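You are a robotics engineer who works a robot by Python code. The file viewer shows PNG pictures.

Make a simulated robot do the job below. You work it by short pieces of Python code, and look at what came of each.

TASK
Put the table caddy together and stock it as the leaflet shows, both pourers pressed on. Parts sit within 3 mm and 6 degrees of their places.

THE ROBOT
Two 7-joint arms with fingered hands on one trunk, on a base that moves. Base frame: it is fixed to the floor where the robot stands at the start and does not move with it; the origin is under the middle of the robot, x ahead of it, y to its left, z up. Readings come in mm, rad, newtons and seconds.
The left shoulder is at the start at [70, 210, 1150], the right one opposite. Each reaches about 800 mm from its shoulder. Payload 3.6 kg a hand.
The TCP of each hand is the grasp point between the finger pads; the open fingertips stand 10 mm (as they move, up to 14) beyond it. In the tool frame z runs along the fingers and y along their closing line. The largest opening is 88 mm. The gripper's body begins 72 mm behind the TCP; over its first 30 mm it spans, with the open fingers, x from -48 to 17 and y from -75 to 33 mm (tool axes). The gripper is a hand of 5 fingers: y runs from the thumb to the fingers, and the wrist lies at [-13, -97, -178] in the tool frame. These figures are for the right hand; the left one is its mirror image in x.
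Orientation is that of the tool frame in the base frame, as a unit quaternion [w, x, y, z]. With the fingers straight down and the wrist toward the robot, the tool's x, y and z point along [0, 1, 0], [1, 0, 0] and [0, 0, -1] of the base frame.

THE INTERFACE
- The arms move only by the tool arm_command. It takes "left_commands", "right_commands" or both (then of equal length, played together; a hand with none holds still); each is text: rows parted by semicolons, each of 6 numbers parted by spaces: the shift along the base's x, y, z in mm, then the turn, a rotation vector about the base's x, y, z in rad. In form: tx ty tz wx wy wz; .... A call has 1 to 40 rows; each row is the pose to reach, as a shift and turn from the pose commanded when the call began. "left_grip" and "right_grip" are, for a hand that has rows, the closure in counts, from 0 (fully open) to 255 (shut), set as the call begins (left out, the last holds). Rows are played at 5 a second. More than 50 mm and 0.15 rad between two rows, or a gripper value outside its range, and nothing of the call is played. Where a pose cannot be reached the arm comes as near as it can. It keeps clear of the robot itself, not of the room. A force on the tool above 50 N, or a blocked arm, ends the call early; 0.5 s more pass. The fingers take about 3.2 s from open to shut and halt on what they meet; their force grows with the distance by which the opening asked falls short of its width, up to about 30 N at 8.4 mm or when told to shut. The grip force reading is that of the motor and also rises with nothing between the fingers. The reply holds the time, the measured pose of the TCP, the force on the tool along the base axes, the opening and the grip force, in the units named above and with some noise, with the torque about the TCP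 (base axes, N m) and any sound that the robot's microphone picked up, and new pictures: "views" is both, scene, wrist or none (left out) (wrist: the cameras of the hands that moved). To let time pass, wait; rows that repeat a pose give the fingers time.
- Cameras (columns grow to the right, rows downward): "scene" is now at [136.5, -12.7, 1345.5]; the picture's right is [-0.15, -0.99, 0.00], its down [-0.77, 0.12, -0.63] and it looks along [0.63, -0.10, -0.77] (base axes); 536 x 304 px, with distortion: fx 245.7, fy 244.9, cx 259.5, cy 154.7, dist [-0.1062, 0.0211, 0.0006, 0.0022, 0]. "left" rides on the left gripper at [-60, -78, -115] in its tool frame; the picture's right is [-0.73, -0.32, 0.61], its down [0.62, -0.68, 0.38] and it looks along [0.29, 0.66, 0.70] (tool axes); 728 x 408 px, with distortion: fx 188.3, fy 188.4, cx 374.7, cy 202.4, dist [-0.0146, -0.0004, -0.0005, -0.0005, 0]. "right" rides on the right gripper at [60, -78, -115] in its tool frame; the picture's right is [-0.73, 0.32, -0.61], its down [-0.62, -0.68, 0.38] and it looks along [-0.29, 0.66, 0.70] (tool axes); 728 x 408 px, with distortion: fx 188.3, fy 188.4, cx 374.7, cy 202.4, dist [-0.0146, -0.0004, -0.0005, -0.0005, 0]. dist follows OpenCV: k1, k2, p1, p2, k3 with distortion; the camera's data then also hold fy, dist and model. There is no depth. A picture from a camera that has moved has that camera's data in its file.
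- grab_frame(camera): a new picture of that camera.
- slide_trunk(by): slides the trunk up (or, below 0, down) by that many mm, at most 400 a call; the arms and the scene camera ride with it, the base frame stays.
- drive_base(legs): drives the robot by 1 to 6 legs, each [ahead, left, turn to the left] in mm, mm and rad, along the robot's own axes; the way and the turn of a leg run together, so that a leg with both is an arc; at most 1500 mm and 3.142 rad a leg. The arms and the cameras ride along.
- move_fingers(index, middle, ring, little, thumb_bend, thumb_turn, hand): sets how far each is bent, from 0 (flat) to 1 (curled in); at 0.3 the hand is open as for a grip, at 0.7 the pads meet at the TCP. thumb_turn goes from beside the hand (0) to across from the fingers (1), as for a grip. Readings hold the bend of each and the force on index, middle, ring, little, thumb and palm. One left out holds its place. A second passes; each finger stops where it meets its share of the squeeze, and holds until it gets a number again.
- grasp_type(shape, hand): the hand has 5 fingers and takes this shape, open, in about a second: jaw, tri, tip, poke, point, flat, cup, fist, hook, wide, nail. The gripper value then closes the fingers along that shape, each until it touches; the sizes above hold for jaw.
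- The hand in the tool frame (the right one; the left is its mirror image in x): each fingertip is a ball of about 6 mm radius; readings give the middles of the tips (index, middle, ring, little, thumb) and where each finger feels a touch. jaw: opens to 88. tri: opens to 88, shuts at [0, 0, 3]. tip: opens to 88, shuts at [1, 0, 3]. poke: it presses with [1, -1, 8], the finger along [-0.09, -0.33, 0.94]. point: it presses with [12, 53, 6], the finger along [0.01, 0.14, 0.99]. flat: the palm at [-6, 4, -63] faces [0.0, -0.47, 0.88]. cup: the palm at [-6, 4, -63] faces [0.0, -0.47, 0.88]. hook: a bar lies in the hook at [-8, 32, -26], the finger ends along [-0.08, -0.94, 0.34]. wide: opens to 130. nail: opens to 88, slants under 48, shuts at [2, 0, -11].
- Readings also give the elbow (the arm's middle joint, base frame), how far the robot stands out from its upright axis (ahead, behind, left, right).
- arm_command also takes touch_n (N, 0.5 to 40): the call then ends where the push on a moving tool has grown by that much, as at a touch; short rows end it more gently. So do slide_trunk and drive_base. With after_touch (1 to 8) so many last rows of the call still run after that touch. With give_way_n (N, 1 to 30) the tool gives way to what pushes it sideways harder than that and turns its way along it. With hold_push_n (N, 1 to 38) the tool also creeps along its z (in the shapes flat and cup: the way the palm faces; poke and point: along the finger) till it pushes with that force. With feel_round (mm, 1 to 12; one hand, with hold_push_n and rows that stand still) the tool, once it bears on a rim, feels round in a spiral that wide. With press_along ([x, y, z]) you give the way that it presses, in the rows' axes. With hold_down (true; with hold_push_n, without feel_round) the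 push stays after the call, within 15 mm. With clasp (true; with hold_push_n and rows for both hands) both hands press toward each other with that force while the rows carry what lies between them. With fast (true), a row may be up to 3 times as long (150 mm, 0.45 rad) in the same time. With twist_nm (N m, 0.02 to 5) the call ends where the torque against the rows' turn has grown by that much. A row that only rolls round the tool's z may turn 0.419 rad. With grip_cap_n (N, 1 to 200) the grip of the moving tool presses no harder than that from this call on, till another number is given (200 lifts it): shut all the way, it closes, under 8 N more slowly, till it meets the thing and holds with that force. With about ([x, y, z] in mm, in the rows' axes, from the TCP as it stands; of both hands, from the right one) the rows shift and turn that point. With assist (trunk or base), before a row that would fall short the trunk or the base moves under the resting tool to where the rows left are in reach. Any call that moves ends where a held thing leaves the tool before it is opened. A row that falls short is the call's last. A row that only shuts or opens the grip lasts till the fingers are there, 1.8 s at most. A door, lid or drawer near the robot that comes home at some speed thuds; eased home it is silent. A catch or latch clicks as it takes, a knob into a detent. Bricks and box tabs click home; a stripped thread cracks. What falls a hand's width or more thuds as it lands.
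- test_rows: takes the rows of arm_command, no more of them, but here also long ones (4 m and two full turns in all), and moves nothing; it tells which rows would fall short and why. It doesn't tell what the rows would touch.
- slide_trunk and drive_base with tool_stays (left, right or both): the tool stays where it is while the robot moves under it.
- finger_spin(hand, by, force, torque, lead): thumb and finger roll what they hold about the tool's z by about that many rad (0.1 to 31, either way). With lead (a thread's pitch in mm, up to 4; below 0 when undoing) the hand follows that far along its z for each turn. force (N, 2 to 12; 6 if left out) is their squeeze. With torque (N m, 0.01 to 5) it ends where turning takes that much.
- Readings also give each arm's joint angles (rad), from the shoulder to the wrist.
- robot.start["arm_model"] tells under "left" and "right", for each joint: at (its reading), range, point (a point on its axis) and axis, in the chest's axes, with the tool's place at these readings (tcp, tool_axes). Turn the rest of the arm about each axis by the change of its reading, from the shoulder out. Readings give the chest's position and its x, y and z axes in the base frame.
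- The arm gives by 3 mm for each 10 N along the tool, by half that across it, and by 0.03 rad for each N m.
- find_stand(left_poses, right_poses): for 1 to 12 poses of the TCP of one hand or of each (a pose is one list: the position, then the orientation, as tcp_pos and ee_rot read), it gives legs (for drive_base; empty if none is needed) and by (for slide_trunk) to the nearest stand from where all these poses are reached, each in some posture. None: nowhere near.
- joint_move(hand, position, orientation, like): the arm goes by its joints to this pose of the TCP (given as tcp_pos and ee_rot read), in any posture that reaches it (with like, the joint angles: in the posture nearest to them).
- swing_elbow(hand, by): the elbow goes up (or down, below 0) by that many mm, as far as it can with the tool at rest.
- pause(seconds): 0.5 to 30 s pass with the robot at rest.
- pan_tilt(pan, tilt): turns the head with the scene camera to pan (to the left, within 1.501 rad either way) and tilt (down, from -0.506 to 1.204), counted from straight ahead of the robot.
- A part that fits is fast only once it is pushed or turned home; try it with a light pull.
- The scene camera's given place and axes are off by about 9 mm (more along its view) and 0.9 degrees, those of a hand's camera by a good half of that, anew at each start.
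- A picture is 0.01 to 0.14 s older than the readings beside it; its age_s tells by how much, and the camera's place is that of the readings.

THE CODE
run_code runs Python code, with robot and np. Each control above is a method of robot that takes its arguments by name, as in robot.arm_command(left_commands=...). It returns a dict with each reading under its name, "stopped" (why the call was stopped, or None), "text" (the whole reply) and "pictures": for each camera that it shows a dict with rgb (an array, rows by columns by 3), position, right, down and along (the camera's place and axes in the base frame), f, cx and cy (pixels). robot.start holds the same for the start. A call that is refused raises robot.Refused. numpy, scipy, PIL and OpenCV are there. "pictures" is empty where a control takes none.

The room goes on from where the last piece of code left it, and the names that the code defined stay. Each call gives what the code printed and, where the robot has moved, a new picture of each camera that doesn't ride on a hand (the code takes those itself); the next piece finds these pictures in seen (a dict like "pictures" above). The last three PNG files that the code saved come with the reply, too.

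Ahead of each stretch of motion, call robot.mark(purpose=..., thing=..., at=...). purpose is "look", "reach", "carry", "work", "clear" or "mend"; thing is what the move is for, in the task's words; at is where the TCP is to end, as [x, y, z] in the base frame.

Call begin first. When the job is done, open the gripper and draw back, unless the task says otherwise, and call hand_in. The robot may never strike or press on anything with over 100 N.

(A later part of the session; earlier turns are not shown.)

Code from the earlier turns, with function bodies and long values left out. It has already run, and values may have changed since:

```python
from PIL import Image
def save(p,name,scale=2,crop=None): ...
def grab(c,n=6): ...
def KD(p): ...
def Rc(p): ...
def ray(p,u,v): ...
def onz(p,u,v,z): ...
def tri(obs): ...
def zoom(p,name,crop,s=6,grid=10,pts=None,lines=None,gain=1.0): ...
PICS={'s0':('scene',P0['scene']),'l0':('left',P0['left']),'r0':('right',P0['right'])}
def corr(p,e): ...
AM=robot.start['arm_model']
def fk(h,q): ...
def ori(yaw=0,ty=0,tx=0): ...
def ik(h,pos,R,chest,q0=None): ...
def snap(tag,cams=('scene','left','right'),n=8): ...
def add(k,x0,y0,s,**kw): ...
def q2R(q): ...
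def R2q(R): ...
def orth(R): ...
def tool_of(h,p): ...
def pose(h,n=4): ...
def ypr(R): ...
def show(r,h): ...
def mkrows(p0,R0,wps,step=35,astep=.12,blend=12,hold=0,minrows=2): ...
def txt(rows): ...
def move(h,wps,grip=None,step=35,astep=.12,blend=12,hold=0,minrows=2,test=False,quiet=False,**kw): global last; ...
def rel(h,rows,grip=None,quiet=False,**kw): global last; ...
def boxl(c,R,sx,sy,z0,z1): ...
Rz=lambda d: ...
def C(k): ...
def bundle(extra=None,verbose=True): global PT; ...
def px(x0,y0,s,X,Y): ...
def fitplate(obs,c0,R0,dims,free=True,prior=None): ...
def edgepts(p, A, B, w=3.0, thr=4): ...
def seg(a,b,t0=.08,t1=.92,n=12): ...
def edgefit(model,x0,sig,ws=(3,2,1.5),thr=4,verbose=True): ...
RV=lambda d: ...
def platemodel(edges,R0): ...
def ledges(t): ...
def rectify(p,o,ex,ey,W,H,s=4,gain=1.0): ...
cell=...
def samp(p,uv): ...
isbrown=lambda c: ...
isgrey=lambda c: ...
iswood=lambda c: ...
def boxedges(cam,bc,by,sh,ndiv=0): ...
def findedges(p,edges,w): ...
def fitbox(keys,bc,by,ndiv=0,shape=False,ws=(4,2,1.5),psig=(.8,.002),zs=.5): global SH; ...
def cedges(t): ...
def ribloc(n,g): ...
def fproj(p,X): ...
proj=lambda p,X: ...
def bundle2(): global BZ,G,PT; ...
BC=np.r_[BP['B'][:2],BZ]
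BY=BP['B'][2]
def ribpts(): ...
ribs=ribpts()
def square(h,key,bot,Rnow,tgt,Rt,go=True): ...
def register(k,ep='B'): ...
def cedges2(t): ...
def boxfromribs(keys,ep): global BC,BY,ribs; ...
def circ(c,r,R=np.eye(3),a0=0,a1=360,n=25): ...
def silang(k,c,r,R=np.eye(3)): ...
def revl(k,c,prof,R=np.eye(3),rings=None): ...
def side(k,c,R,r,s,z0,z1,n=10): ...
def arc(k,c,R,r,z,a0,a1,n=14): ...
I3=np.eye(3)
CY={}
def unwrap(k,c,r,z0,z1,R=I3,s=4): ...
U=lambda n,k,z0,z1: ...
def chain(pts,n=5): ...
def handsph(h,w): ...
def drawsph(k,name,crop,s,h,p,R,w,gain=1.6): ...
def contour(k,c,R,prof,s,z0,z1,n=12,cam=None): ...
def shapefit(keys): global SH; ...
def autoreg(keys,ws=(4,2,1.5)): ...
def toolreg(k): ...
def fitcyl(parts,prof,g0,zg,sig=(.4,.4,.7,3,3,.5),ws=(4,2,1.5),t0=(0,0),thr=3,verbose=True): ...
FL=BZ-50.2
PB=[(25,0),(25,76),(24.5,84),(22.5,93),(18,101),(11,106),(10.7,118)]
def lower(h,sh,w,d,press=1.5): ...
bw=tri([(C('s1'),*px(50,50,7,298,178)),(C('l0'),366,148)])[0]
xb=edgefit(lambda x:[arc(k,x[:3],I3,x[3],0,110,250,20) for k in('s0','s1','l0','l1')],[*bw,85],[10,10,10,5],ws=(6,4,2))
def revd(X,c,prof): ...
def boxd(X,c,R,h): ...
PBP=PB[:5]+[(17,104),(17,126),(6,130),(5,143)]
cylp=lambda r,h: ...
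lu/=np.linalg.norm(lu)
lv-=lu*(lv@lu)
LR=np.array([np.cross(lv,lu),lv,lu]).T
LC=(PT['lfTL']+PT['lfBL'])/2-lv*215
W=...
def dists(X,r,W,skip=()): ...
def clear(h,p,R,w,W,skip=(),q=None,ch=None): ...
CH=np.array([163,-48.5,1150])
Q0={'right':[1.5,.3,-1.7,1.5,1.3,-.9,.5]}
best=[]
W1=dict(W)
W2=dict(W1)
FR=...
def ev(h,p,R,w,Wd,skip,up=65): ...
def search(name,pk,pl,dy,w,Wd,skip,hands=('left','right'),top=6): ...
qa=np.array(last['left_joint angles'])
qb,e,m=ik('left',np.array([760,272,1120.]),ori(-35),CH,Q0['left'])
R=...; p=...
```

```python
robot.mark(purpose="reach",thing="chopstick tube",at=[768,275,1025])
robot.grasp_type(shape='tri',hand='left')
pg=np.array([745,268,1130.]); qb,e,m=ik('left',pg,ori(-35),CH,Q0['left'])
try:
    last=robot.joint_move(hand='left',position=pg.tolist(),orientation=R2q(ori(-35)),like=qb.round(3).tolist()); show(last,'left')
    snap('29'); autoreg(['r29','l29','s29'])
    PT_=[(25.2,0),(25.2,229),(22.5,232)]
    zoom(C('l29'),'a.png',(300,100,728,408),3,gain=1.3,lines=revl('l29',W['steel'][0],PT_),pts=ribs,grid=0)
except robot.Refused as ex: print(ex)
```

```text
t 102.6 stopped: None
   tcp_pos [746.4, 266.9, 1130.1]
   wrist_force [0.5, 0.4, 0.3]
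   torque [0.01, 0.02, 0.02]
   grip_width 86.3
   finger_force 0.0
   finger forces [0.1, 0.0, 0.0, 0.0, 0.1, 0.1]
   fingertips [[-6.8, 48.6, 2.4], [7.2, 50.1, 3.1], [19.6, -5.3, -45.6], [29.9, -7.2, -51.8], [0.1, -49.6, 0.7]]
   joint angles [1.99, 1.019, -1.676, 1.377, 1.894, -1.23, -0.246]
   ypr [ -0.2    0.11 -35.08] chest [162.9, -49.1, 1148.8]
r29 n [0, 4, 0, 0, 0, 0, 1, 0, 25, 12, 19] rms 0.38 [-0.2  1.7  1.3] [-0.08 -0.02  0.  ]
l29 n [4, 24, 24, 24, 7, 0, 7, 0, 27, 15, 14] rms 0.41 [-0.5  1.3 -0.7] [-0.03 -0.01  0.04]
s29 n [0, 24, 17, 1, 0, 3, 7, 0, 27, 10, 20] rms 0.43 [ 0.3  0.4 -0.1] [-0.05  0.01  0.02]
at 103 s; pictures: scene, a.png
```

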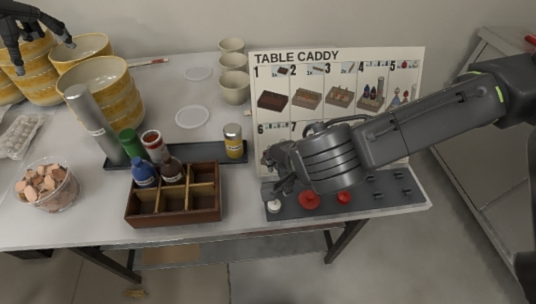

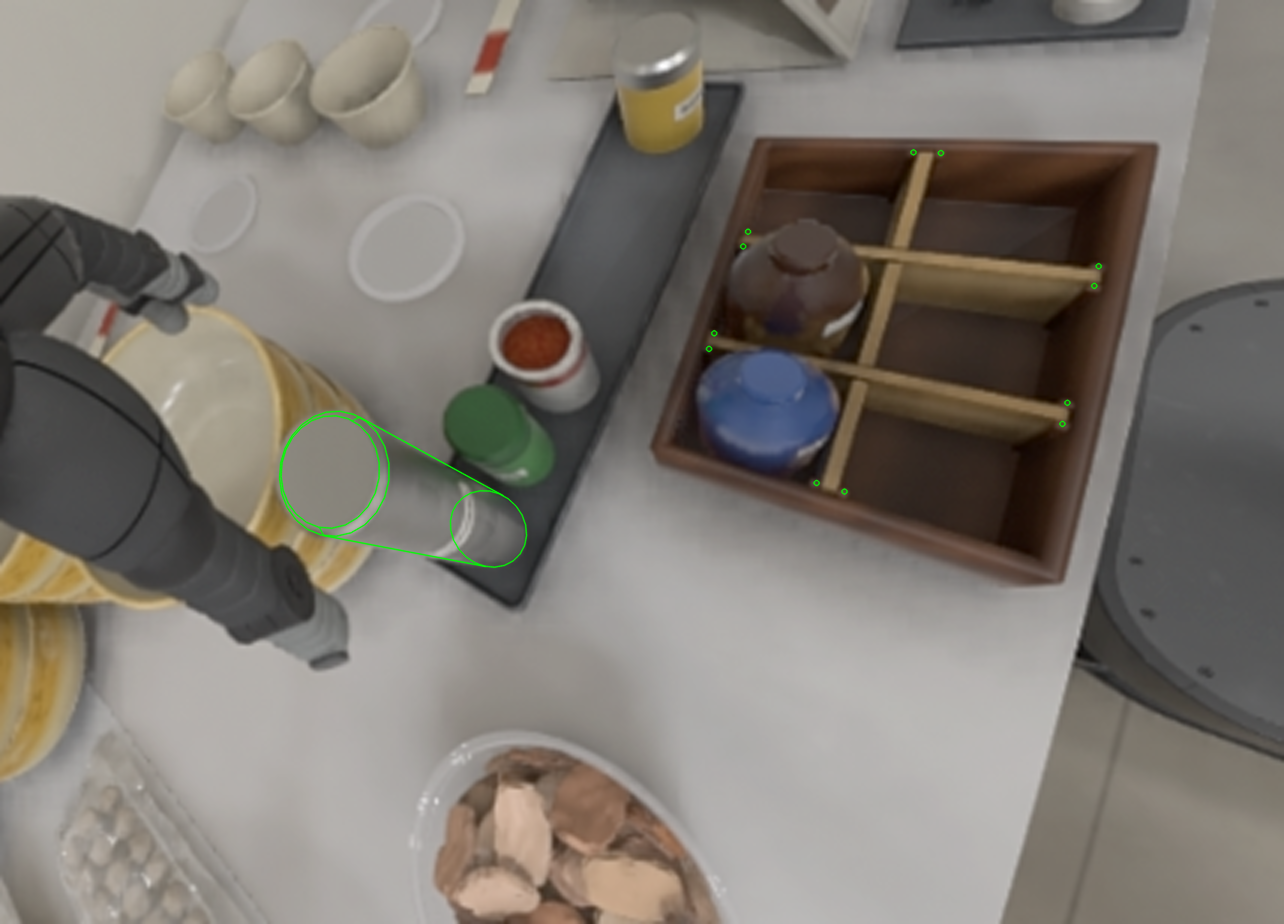

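```python
g=np.array([768,274.8,1025.])
move('left',[((g[0],g[1],1075),ori(-35)),(g,ori(-35))],grip=55,step=24,blend=12)
snap('30'); autoreg(['l30','s30'])
p,R=toolreg('l30')
c,Rb=fitcyl([('l30','side',130,222),('l30','arc',22.5,232,130,230),('s30','side',130,220)],PT_,g,221,sig=(3,3,2,.01,.01,.3),ws=(3,2,1.5))
print(c,p)
tips=np.array(last['left_fingertips'])[[0,1,4]]; cc=C('l30');L=[]
for x in p+tips@R.T:
    d=x-cc['position'];d/=np.linalg.norm(d); u=np.cross(d,[0,.1,1]);u/=np.linalg.norm(u);L.append(circ(x,6,np.array([u,np.cross(d,u),d]).T))
zoom(C('l30'),'a.png',(300,150,520,340),6,gain=1.3,lines=revl('l30',c,PT_)+L,pts=ribs,grid=0)
```

```text
t 104.4 stopped: None
   tcp_pos [767.7, 275.7, 1025.7]
   wrist_force [-0.1, -0.7, 0.5]
   torque [0.0, 0.03, -0.01]
   grip_width 69.6
   finger_force 0.0
   finger forces [0.0, 0.0, 0.0, 0.0, 0.0, 0.0]
   fingertips [[-8.2, 40.1, 3.8], [6.4, 40.0, 2.7], [21.1, -6.4, -45.8], [31.0, -7.0, -51.2], [0.1, -40.9, 2.9]]
   joint angles [1.791, 1.031, -1.719, 1.374, 1.868, -1.012, -0.326]
   ypr [ -0.2    0.11 -35.08] chest [163.0, -49.0, 1149.0]
  >> left joints allow a turn about the tool's z of: [0.698, -1.92]
l30 n [5, 0, 10, 19, 7, 0, 1, 0, 28, 10, 8] rms 0.4 [ 0.4  1.  -0.4] [0.13 0.09 0.03]
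s30 n [0, 24, 17, 1, 0, 3, 7, 0, 27, 12, 20] rms 0.44 [ 0.3  0.4 -0.1] [-0.05  0.01  0.02]
l30 n10 0.11/0.66 | l30 n9 -0.25/0.83 | l30 n12 0.08/0.76 | s30 n9 -0.10/0.16 | s30 n9 0.54/0.51
x [ 766.98  275.26 1028.24   -0.     -0.     -0.07] 
sd [0.42 0.13 0.47 0.01 0.01 0.13]
[766.98026539 275.26211759 807.23671854] [ 767.40103296  276.91958299 1024.66592593]
at 104 s; pictures: scene, a.png
```

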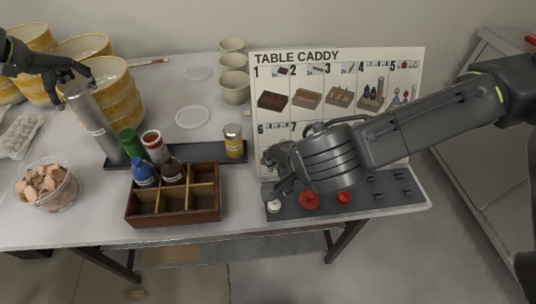

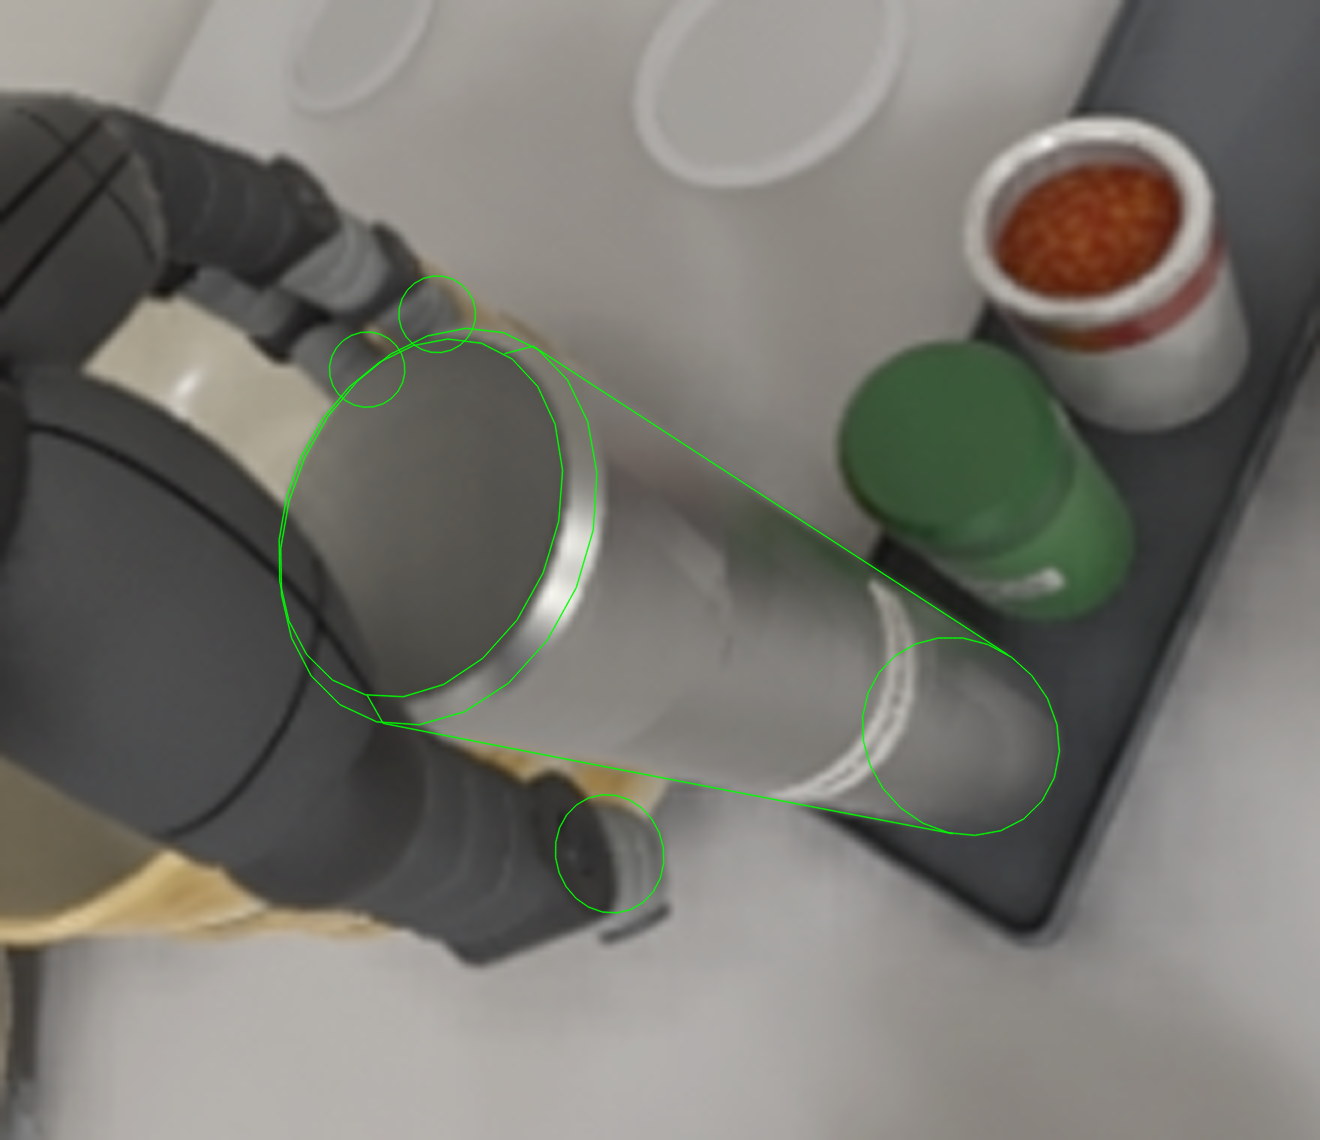

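```python
def close(h,sh=(0,0,0),cap=200,need=10):
    rel(h,[list(sh)]*2,grip=255,grip_cap_n=cap,quiet=True)
    if last[h+'_finger forces'][4]<need: rel(h,[[0,0,0]],grip=255,quiet=True)
    show(last,h); return last[h+'_finger forces'][4]>=.6*need
if close('left',(-.2,-1.7,1.5),22):
    robot.mark(purpose="carry",thing="chopstick tube",at=list(cell(32.4,-64.7,1028)))
    p,R=pose('left')
    wps=[((p[0],p[1],1150),R),((735,35,1150),ori(-30)),(cell(32.4,-66,1125),ori(-30)),(cell(32.4,-66,1088),ori(-30))]
    move('left',wps,step=26,blend=9,test=True)
```

```text
t 106.2 stopped: None
   tcp_pos [766.9, 273.6, 1027.3]
   wrist_force [-0.1, 0.7, -0.1]
   torque [-0.01, -0.02, 0.02]
   grip_width 43.7
   finger_force 22.3
   finger forces [7.5, 8.3, 0.1, 0.1, 16.1, 0.0]
   fingertips [[-7.4, 27.7, 5.2], [7.3, 28.4, 3.3], [21.2, -6.3, -48.8], [29.5, -6.8, -52.8], [1.0, -28.3, 3.5]]
   joint angles [1.792, 1.031, -1.719, 1.379, 1.864, -1.012, -0.318]
   ypr [ -0.2    0.11 -35.08] chest [163.0, -49.0, 1149.0]
  >> left_mean force: [0.34, 0.07, 0.01]
  >> left_touch: [[-6.5, 24.9, 4.1], [6.1, 24.9, 2.5], -, -, [-0.3, -25.0, 2.9]]
  >> left joints allow a turn about the tool's z of: [0.698, -1.92]
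21 every row is in reach
left fingertips at the last pose, as now bent (base frame): [[668.0, 8.0, 1084.0], [675.0, 21.0, 1085.0], [653.0, 50.0, 1136.0], [656.0, 58.0, 1141.0], [623.0, 42.0, 1085.0]]
at 106 s; pictures: scene
```

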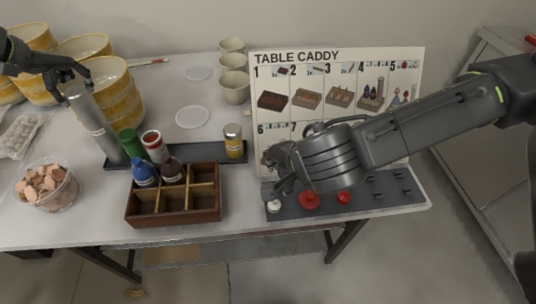

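```python
move('left',wps,step=26,blend=9)
snap('31'); autoreg(['r31','l31','s31'])
p,R=toolreg('l31'); c=p+R@[0,0,222.5]
zoom(C('l31'),'a.png',(300,150,600,408),5,gain=1.8,lines=revl('l31',c,PT_),pts=ribs,grid=0)
zoom(C('r31'),'b.png',(140,0,400,200),6,gain=1.8,lines=revl('r31',c,[(25.2,0),(25.2,70)],rings=(0,)),pts=ribs,grid=0)
zoom(C('s31'),'c.png',(110,40,250,235),6,gain=1.5,lines=revl('s31',c,PT_),pts=ribs,grid=0)
print(c,cell(32.4,-64.7,0))
```

```text
t 111.0 stopped: None
   tcp_pos [646.7, 27.7, 1090.3]
   wrist_force [-0.5, 0.5, -2.5]
   torque [0.0, -0.03, -0.03]
   grip_width 38.5
   finger_force 21.8
   finger forces [11.1, 11.1, 0.0, 0.0, 21.8, 0.1]
   fingertips [[-8.0, 27.8, 3.4], [7.3, 28.4, 3.3], [21.0, -3.3, -55.3], [30.6, -5.0, -58.6], [0.9, -27.8, 1.6]]
   joint angles [2.105, 0.764, -1.796, 2.039, 1.513, -1.063, 0.833]
   ypr [ -0.02  -0.26 -29.9 ] chest [163.3, -49.9, 1147.3]
  >> left_touch: [[-7.6, 24.6, 3.6], [6.0, 24.7, 2.8], -, -, [-0.7, -25.3, 1.9]]
  >> left joints allow a turn about the tool's z of: [1.571, -1.92]
r31 n [0, 1, 0, 0, 0, 0, 1, 0, 25, 10, 15] rms 0.26 [-0.1  1.8  0.7] [-0.08  0.01 -0.  ]
l31 n [3, 19, 9, 1, 0, 0, 0, 0, 28, 12, 16] rms 0.35 [2.1 0.3 1.3] [-0.02  0.02 -0.01]
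s31 n [0, 24, 17, 1, 0, 0, 7, 0, 28, 10, 19] rms 0.46 [0.2 0.4 0.1] [-0.05 -0.    0.02]
[646.53868498  28.26287292 863.53907993] [647.78681025  30.66017118   0.        ]
at 111 s; pictures: scene, a.png, b.png, c.png
```

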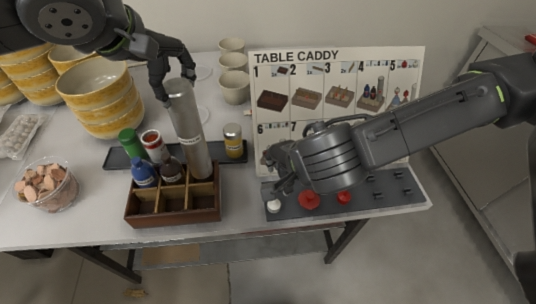

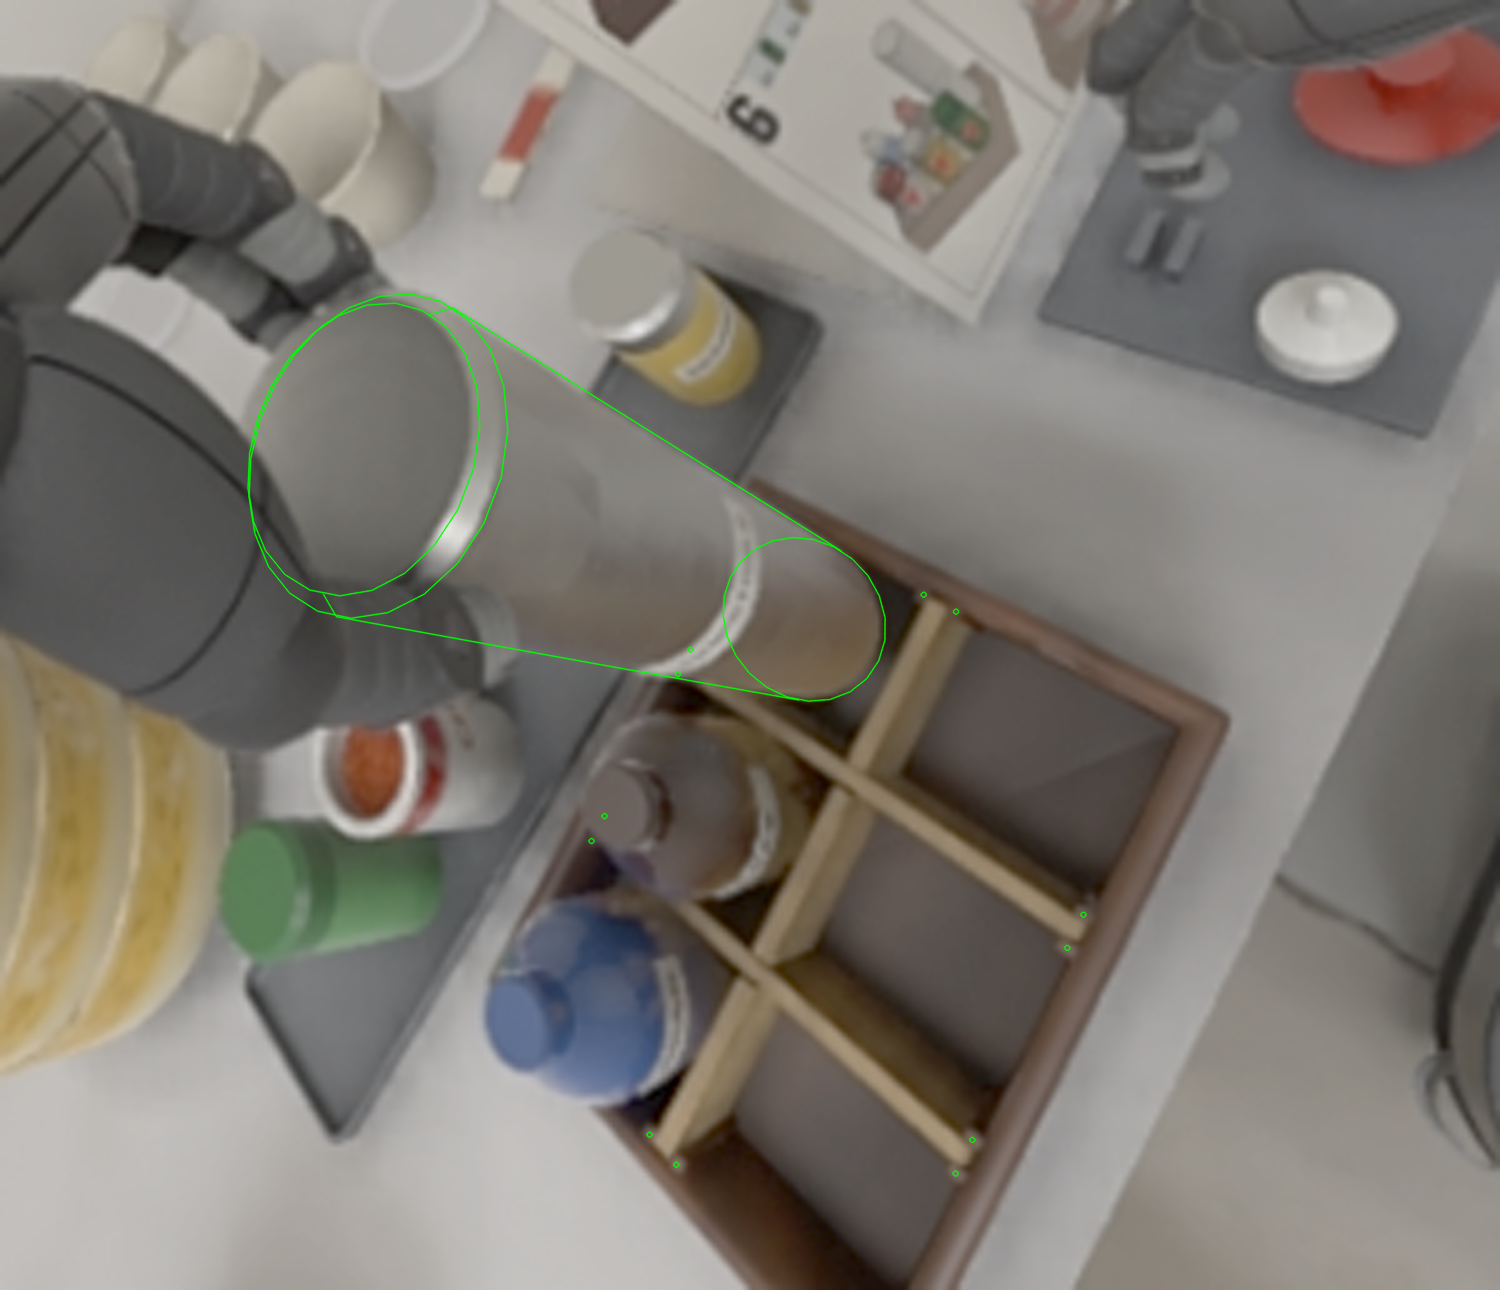

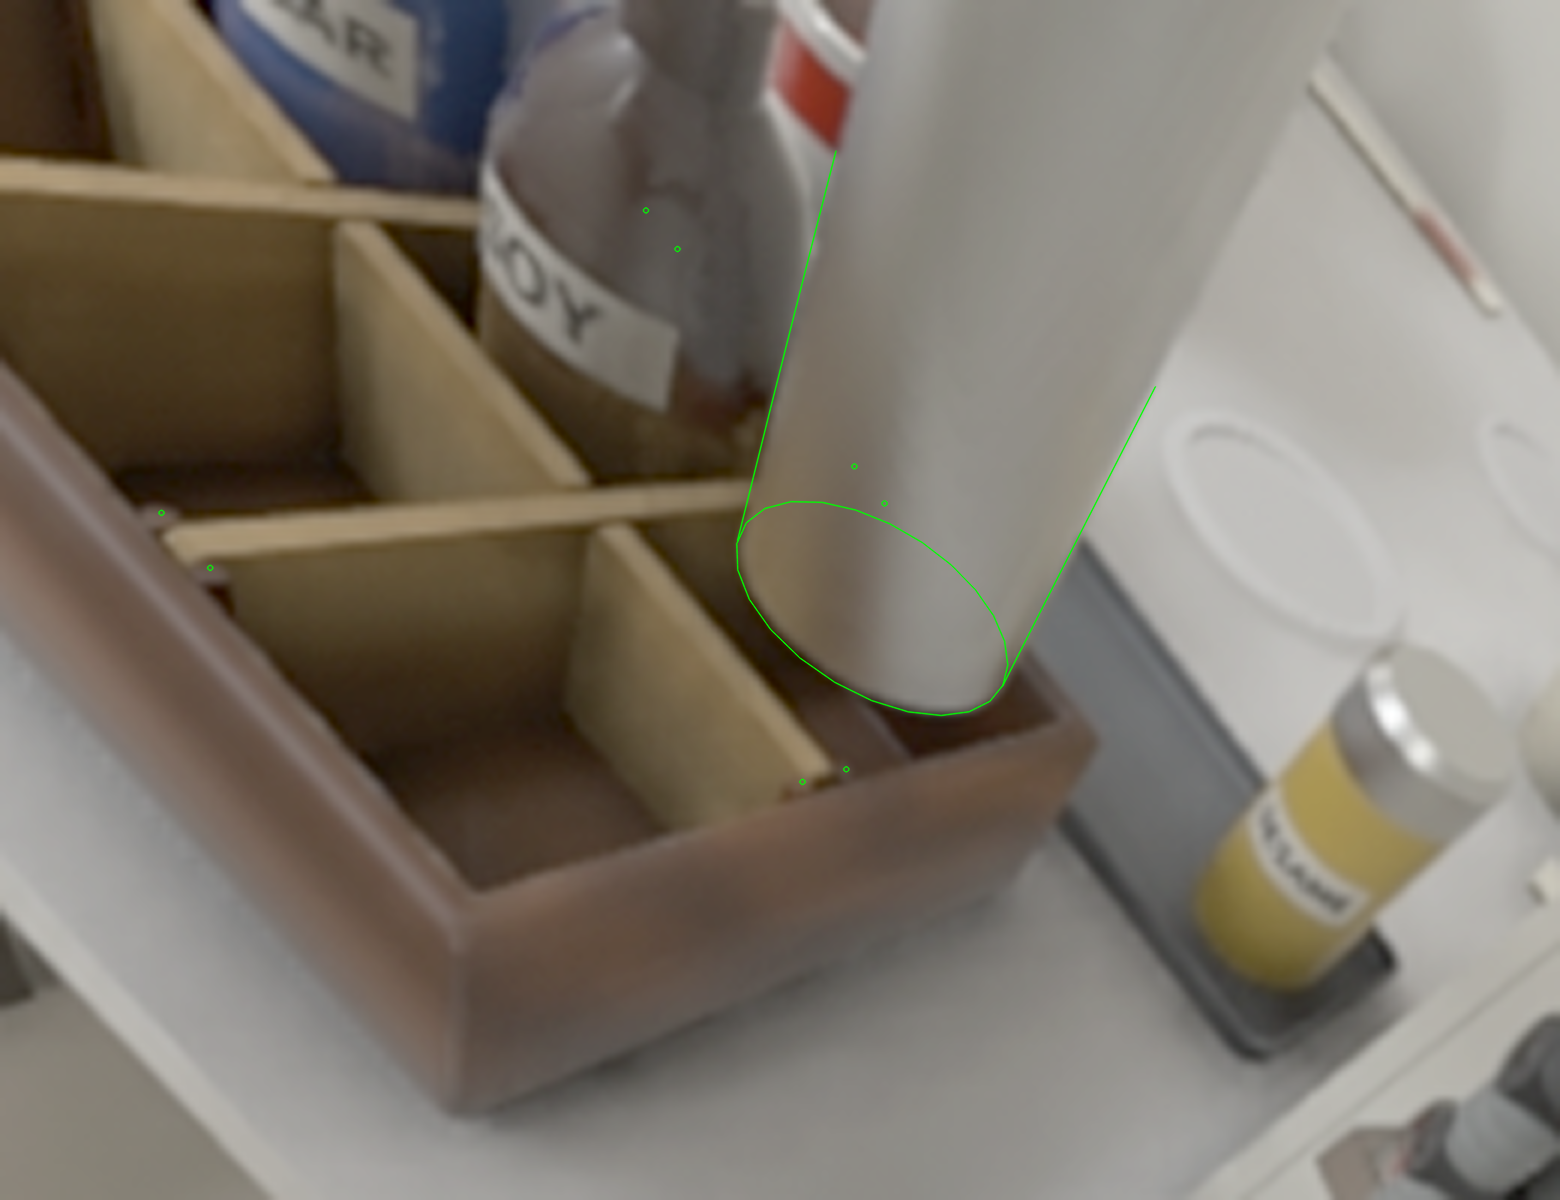

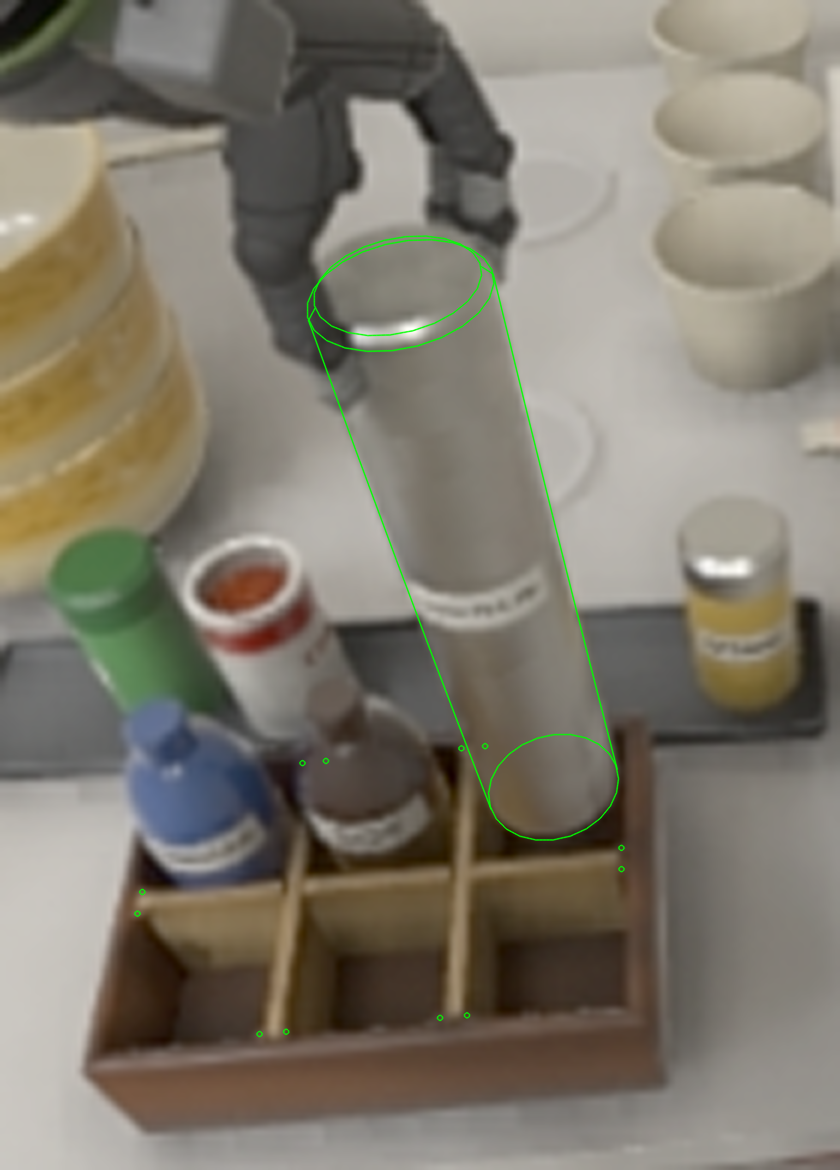

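```python
PT_=[(25.2,0),(25.2,231),(22.5,234)]
c,Rb=fitcyl([('r31','side',3,85),('r31','arc',25,.5,-65,65),('s31','side',10,210),('s31','arc',25,.5,-65,65),('l31','arc',25,.5,-65,65)],PT_,p,222,sig=(1,1,2,1,1,.3),ws=(3,2,1.5),thr=2)
t=cell(32.4,-64.7,FL)-c; print(c,t)
Image.fromarray(np.vstack([unwrap(k,c,25,105,145,Rb) for k in('l31','s31')])).save('c.png')
if np.abs(t[:2]).max()<4:
    lower('left',t,[0,0,0],-t[2],press=.5)
    if last['left_wrist_force'][2]<.5: rel('left',[[0,0,-1.5]],quiet=True); print(last['left_wrist_force'])
    snap('32'); autoreg(['r32','l32','s32']); p,R=toolreg('l32')
    c,Rb=fitcyl([('r32','side',52,140),('s32','side',55,210)],PT_,p,222,sig=(1,1,.1,1,1,.3),ws=(3,2,1.5),thr=2); print(c,cell(32.4,-64.7,FL))
    zoom(C('r32'),'b.png',(140,0,400,200),5,gain=1.8,lines=revl('r32',cell(32.4,-64.7,FL),[(25.2,50),(25.2,130)],rings=(0,)),pts=ribs,grid=0)
```

```text
r31 n9 0.08/0.18 | r31 n10 0.01/0.47 | r31 n14 -0.09/0.08 | s31 n10 -0.02/0.19 | s31 n9 -0.19/0.66 | s31 n14 0.22/0.11 | l31 n14 -0.01/0.16
x [ 645.65   28.67 1085.36   -0.04   -0.54   -0.15] 
sd [0.85 0.42 0.31 0.12 0.23 0.09]
[647.74788583  28.5119024  863.36986382] [  0.03892442   2.14826878 -57.91441109]
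None [-0.5, -0.4, 1.3] [648.2, 30.4, 1030.1] [11.3, 11.2, 0.1, 0.0, 21.8, 0.1]
r32 n [0, 0, 0, 0, 0, 0, 2, 0, 24, 10, 13] rms 0.16 [-0.5  0.7 -0.2] [-0.02 -0.04 -0.  ]
l32 n [2, 16, 5, 1, 0, 0, 0, 0, 28, 12, 14] rms 0.37 [2.2 0.  1.5] [-0.04 -0.01 -0.04]
s32 n [2, 24, 17, 1, 0, 0, 7, 0, 27, 9, 16] rms 0.44 [0.1 0.4 0.1] [-0.04 -0.02  0.01]
r32 n9 0.05/0.26 | r32 n10 0.00/0.21 | s32 n10 0.04/0.17 | s32 n8 -0.06/0.48
x [ 646.56   31.77 1027.55   -0.07   -0.35   -0.17] 
sd [0.75 0.46 0.1  0.28 0.39 0.12]
[647.92052556  31.49300554 805.55881037] [647.78681025  30.66017118 805.45545273]
at 113 s; pictures: scene, c.png, b.png
```

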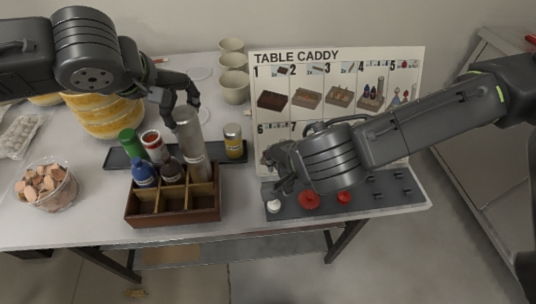

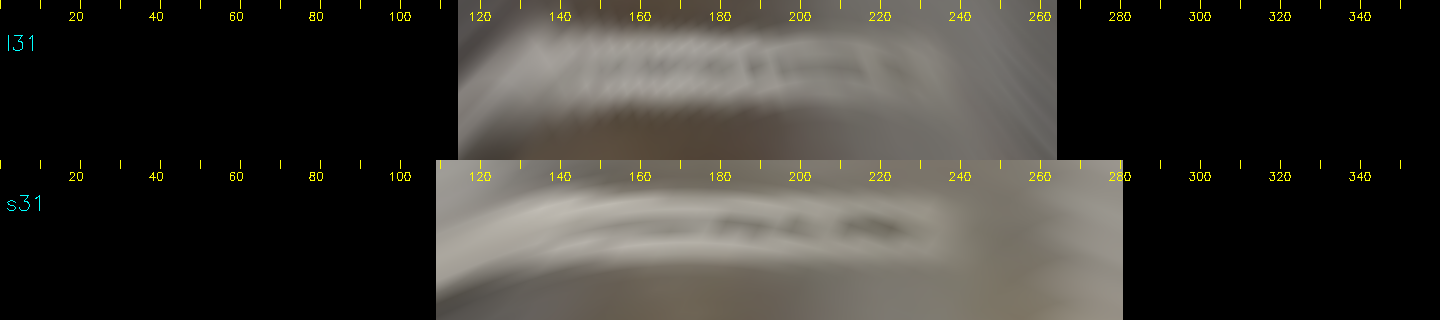

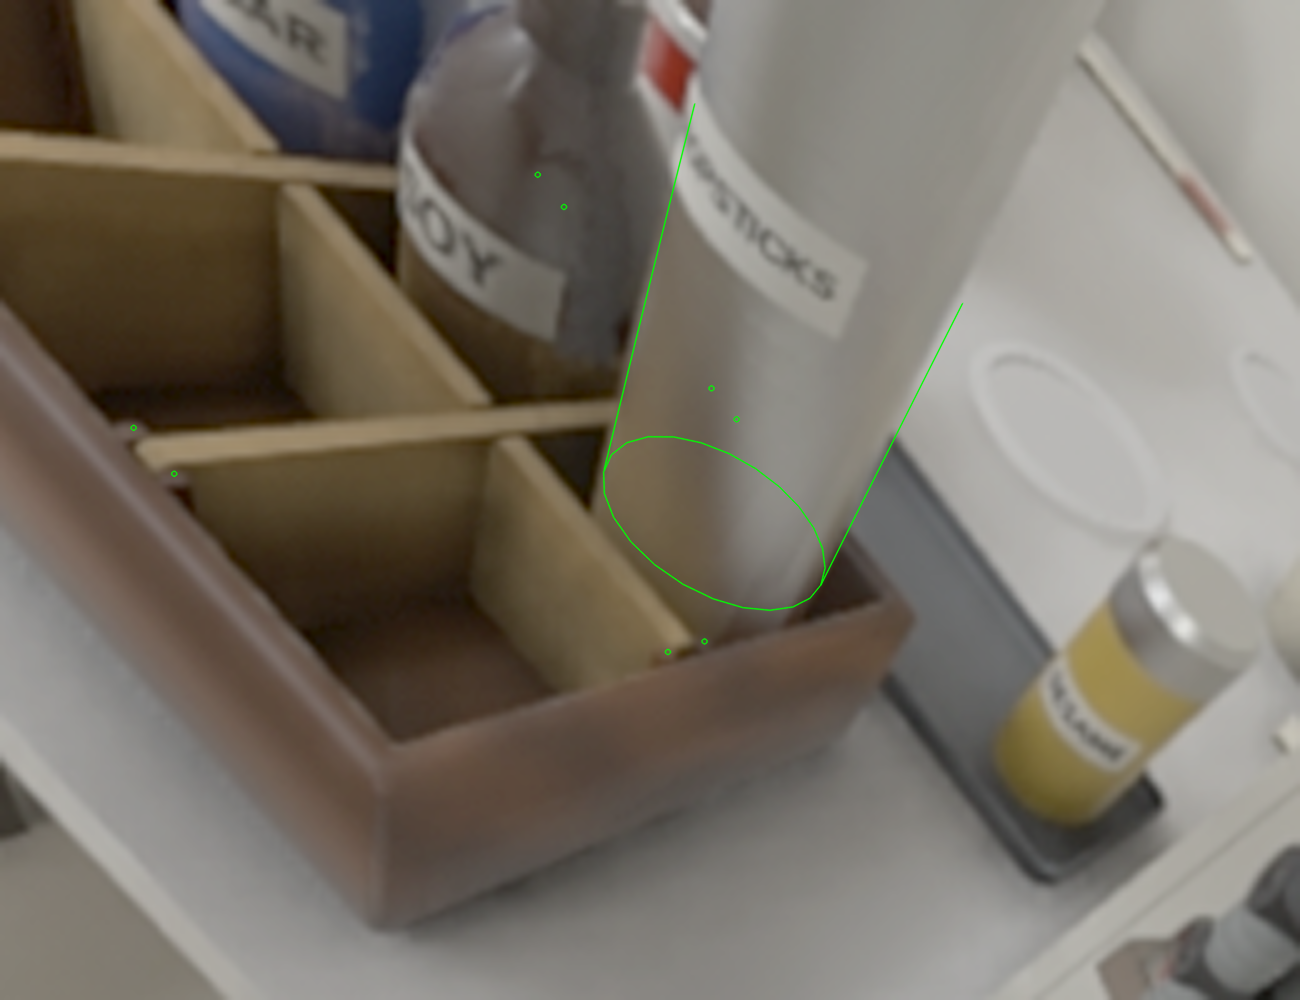

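```python
robot.mark(purpose="clear",thing="chopstick tube",at=list(cell(32.4,-64.7,1075)))
rel('left',[[0,0,0]],grip=60,quiet=True); print(last['left_grip_width'])
snap('33'); autoreg(['r33','l33','s33'])
c,Rb=fitcyl([('r33','side',52,140),('s33','side',55,210)],PT_,cell(32.4,-64.7,FL+222),222,sig=(2,2,.1,.01,.01,.3),ws=(3,2,1.5),thr=2); print(c-cell(32.4,-64.7,FL))
print('wtip',tri([(C('r33'),317.5,253.5),(C('l31'),*px(300,150,5,1331,297))]))
for n,uv,z in(('w',(317.5,253.5),844),('k',(367,303),835.5),('r',(413.5,355.5),844)): print(n,onz(C('r33'),*uv,z))
PW=[(16.5,0),(16.5,21),(5,27),(3.5,39)]; PR=[(15.5,0),(15.5,21),(5,27),(3.5,39)]; PL=[(24.5,7),(24.5,10),(7,15),(8.5,30.5)]
zoom(C('r33'),'a.png',(270,220,440,390),8,gain=1.5)
zoom(C('r4'),'b.png',(410,350,530,408),10,gain=1.3,lines=revl('r4',np.r_[PT['wtip'][:2],805]+[-2.5,-1,0],PW))
zoom(C('r12'),'c.png',(60,40,260,180),6,gain=1.8,lines=revl('r12',np.r_[PT['rtip'][:2],805]+[-2,-1,0],PR))
```

```text
67.8
r33 n [0, 0, 0, 0, 0, 0, 1, 0, 25, 10, 15] rms 0.18 [-0.3  0.8 -0.3] [-0.02 -0.05  0.01]
l33 n [2, 16, 5, 1, 0, 0, 0, 0, 28, 12, 14] rms 0.34 [2.4 0.6 1.7] [-0.08 -0.01 -0.03]
s33 n [1, 24, 17, 1, 0, 0, 7, 0, 27, 9, 17] rms 0.45 [0.1 0.4 0.1] [-0.04 -0.01  0.01]
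r33 n10 -0.00/0.22 | r33 n10 0.03/0.16 | s33 n10 0.12/0.43 | s33 n10 -0.14/0.47
x [ 648.07   31.5  1027.46    0.     -0.     -0.1 ] 
sd [0.54 0.38 0.1  0.01 0.01 0.11]
[0.28066878 0.8402765  0.00000003]
wtip (array([ 560.8, -129.7,  834.5]), [[0.4, 0.1], [0.1, 0.3]])
w [ 556.56517896 -127.78253673  844.        ]
k [ 561.86706299 -211.01663514  835.5       ]
r [ 554.63220385 -293.36088212  844.        ]
at 115 s; pictures: scene, a.png, b.png, c.png
```

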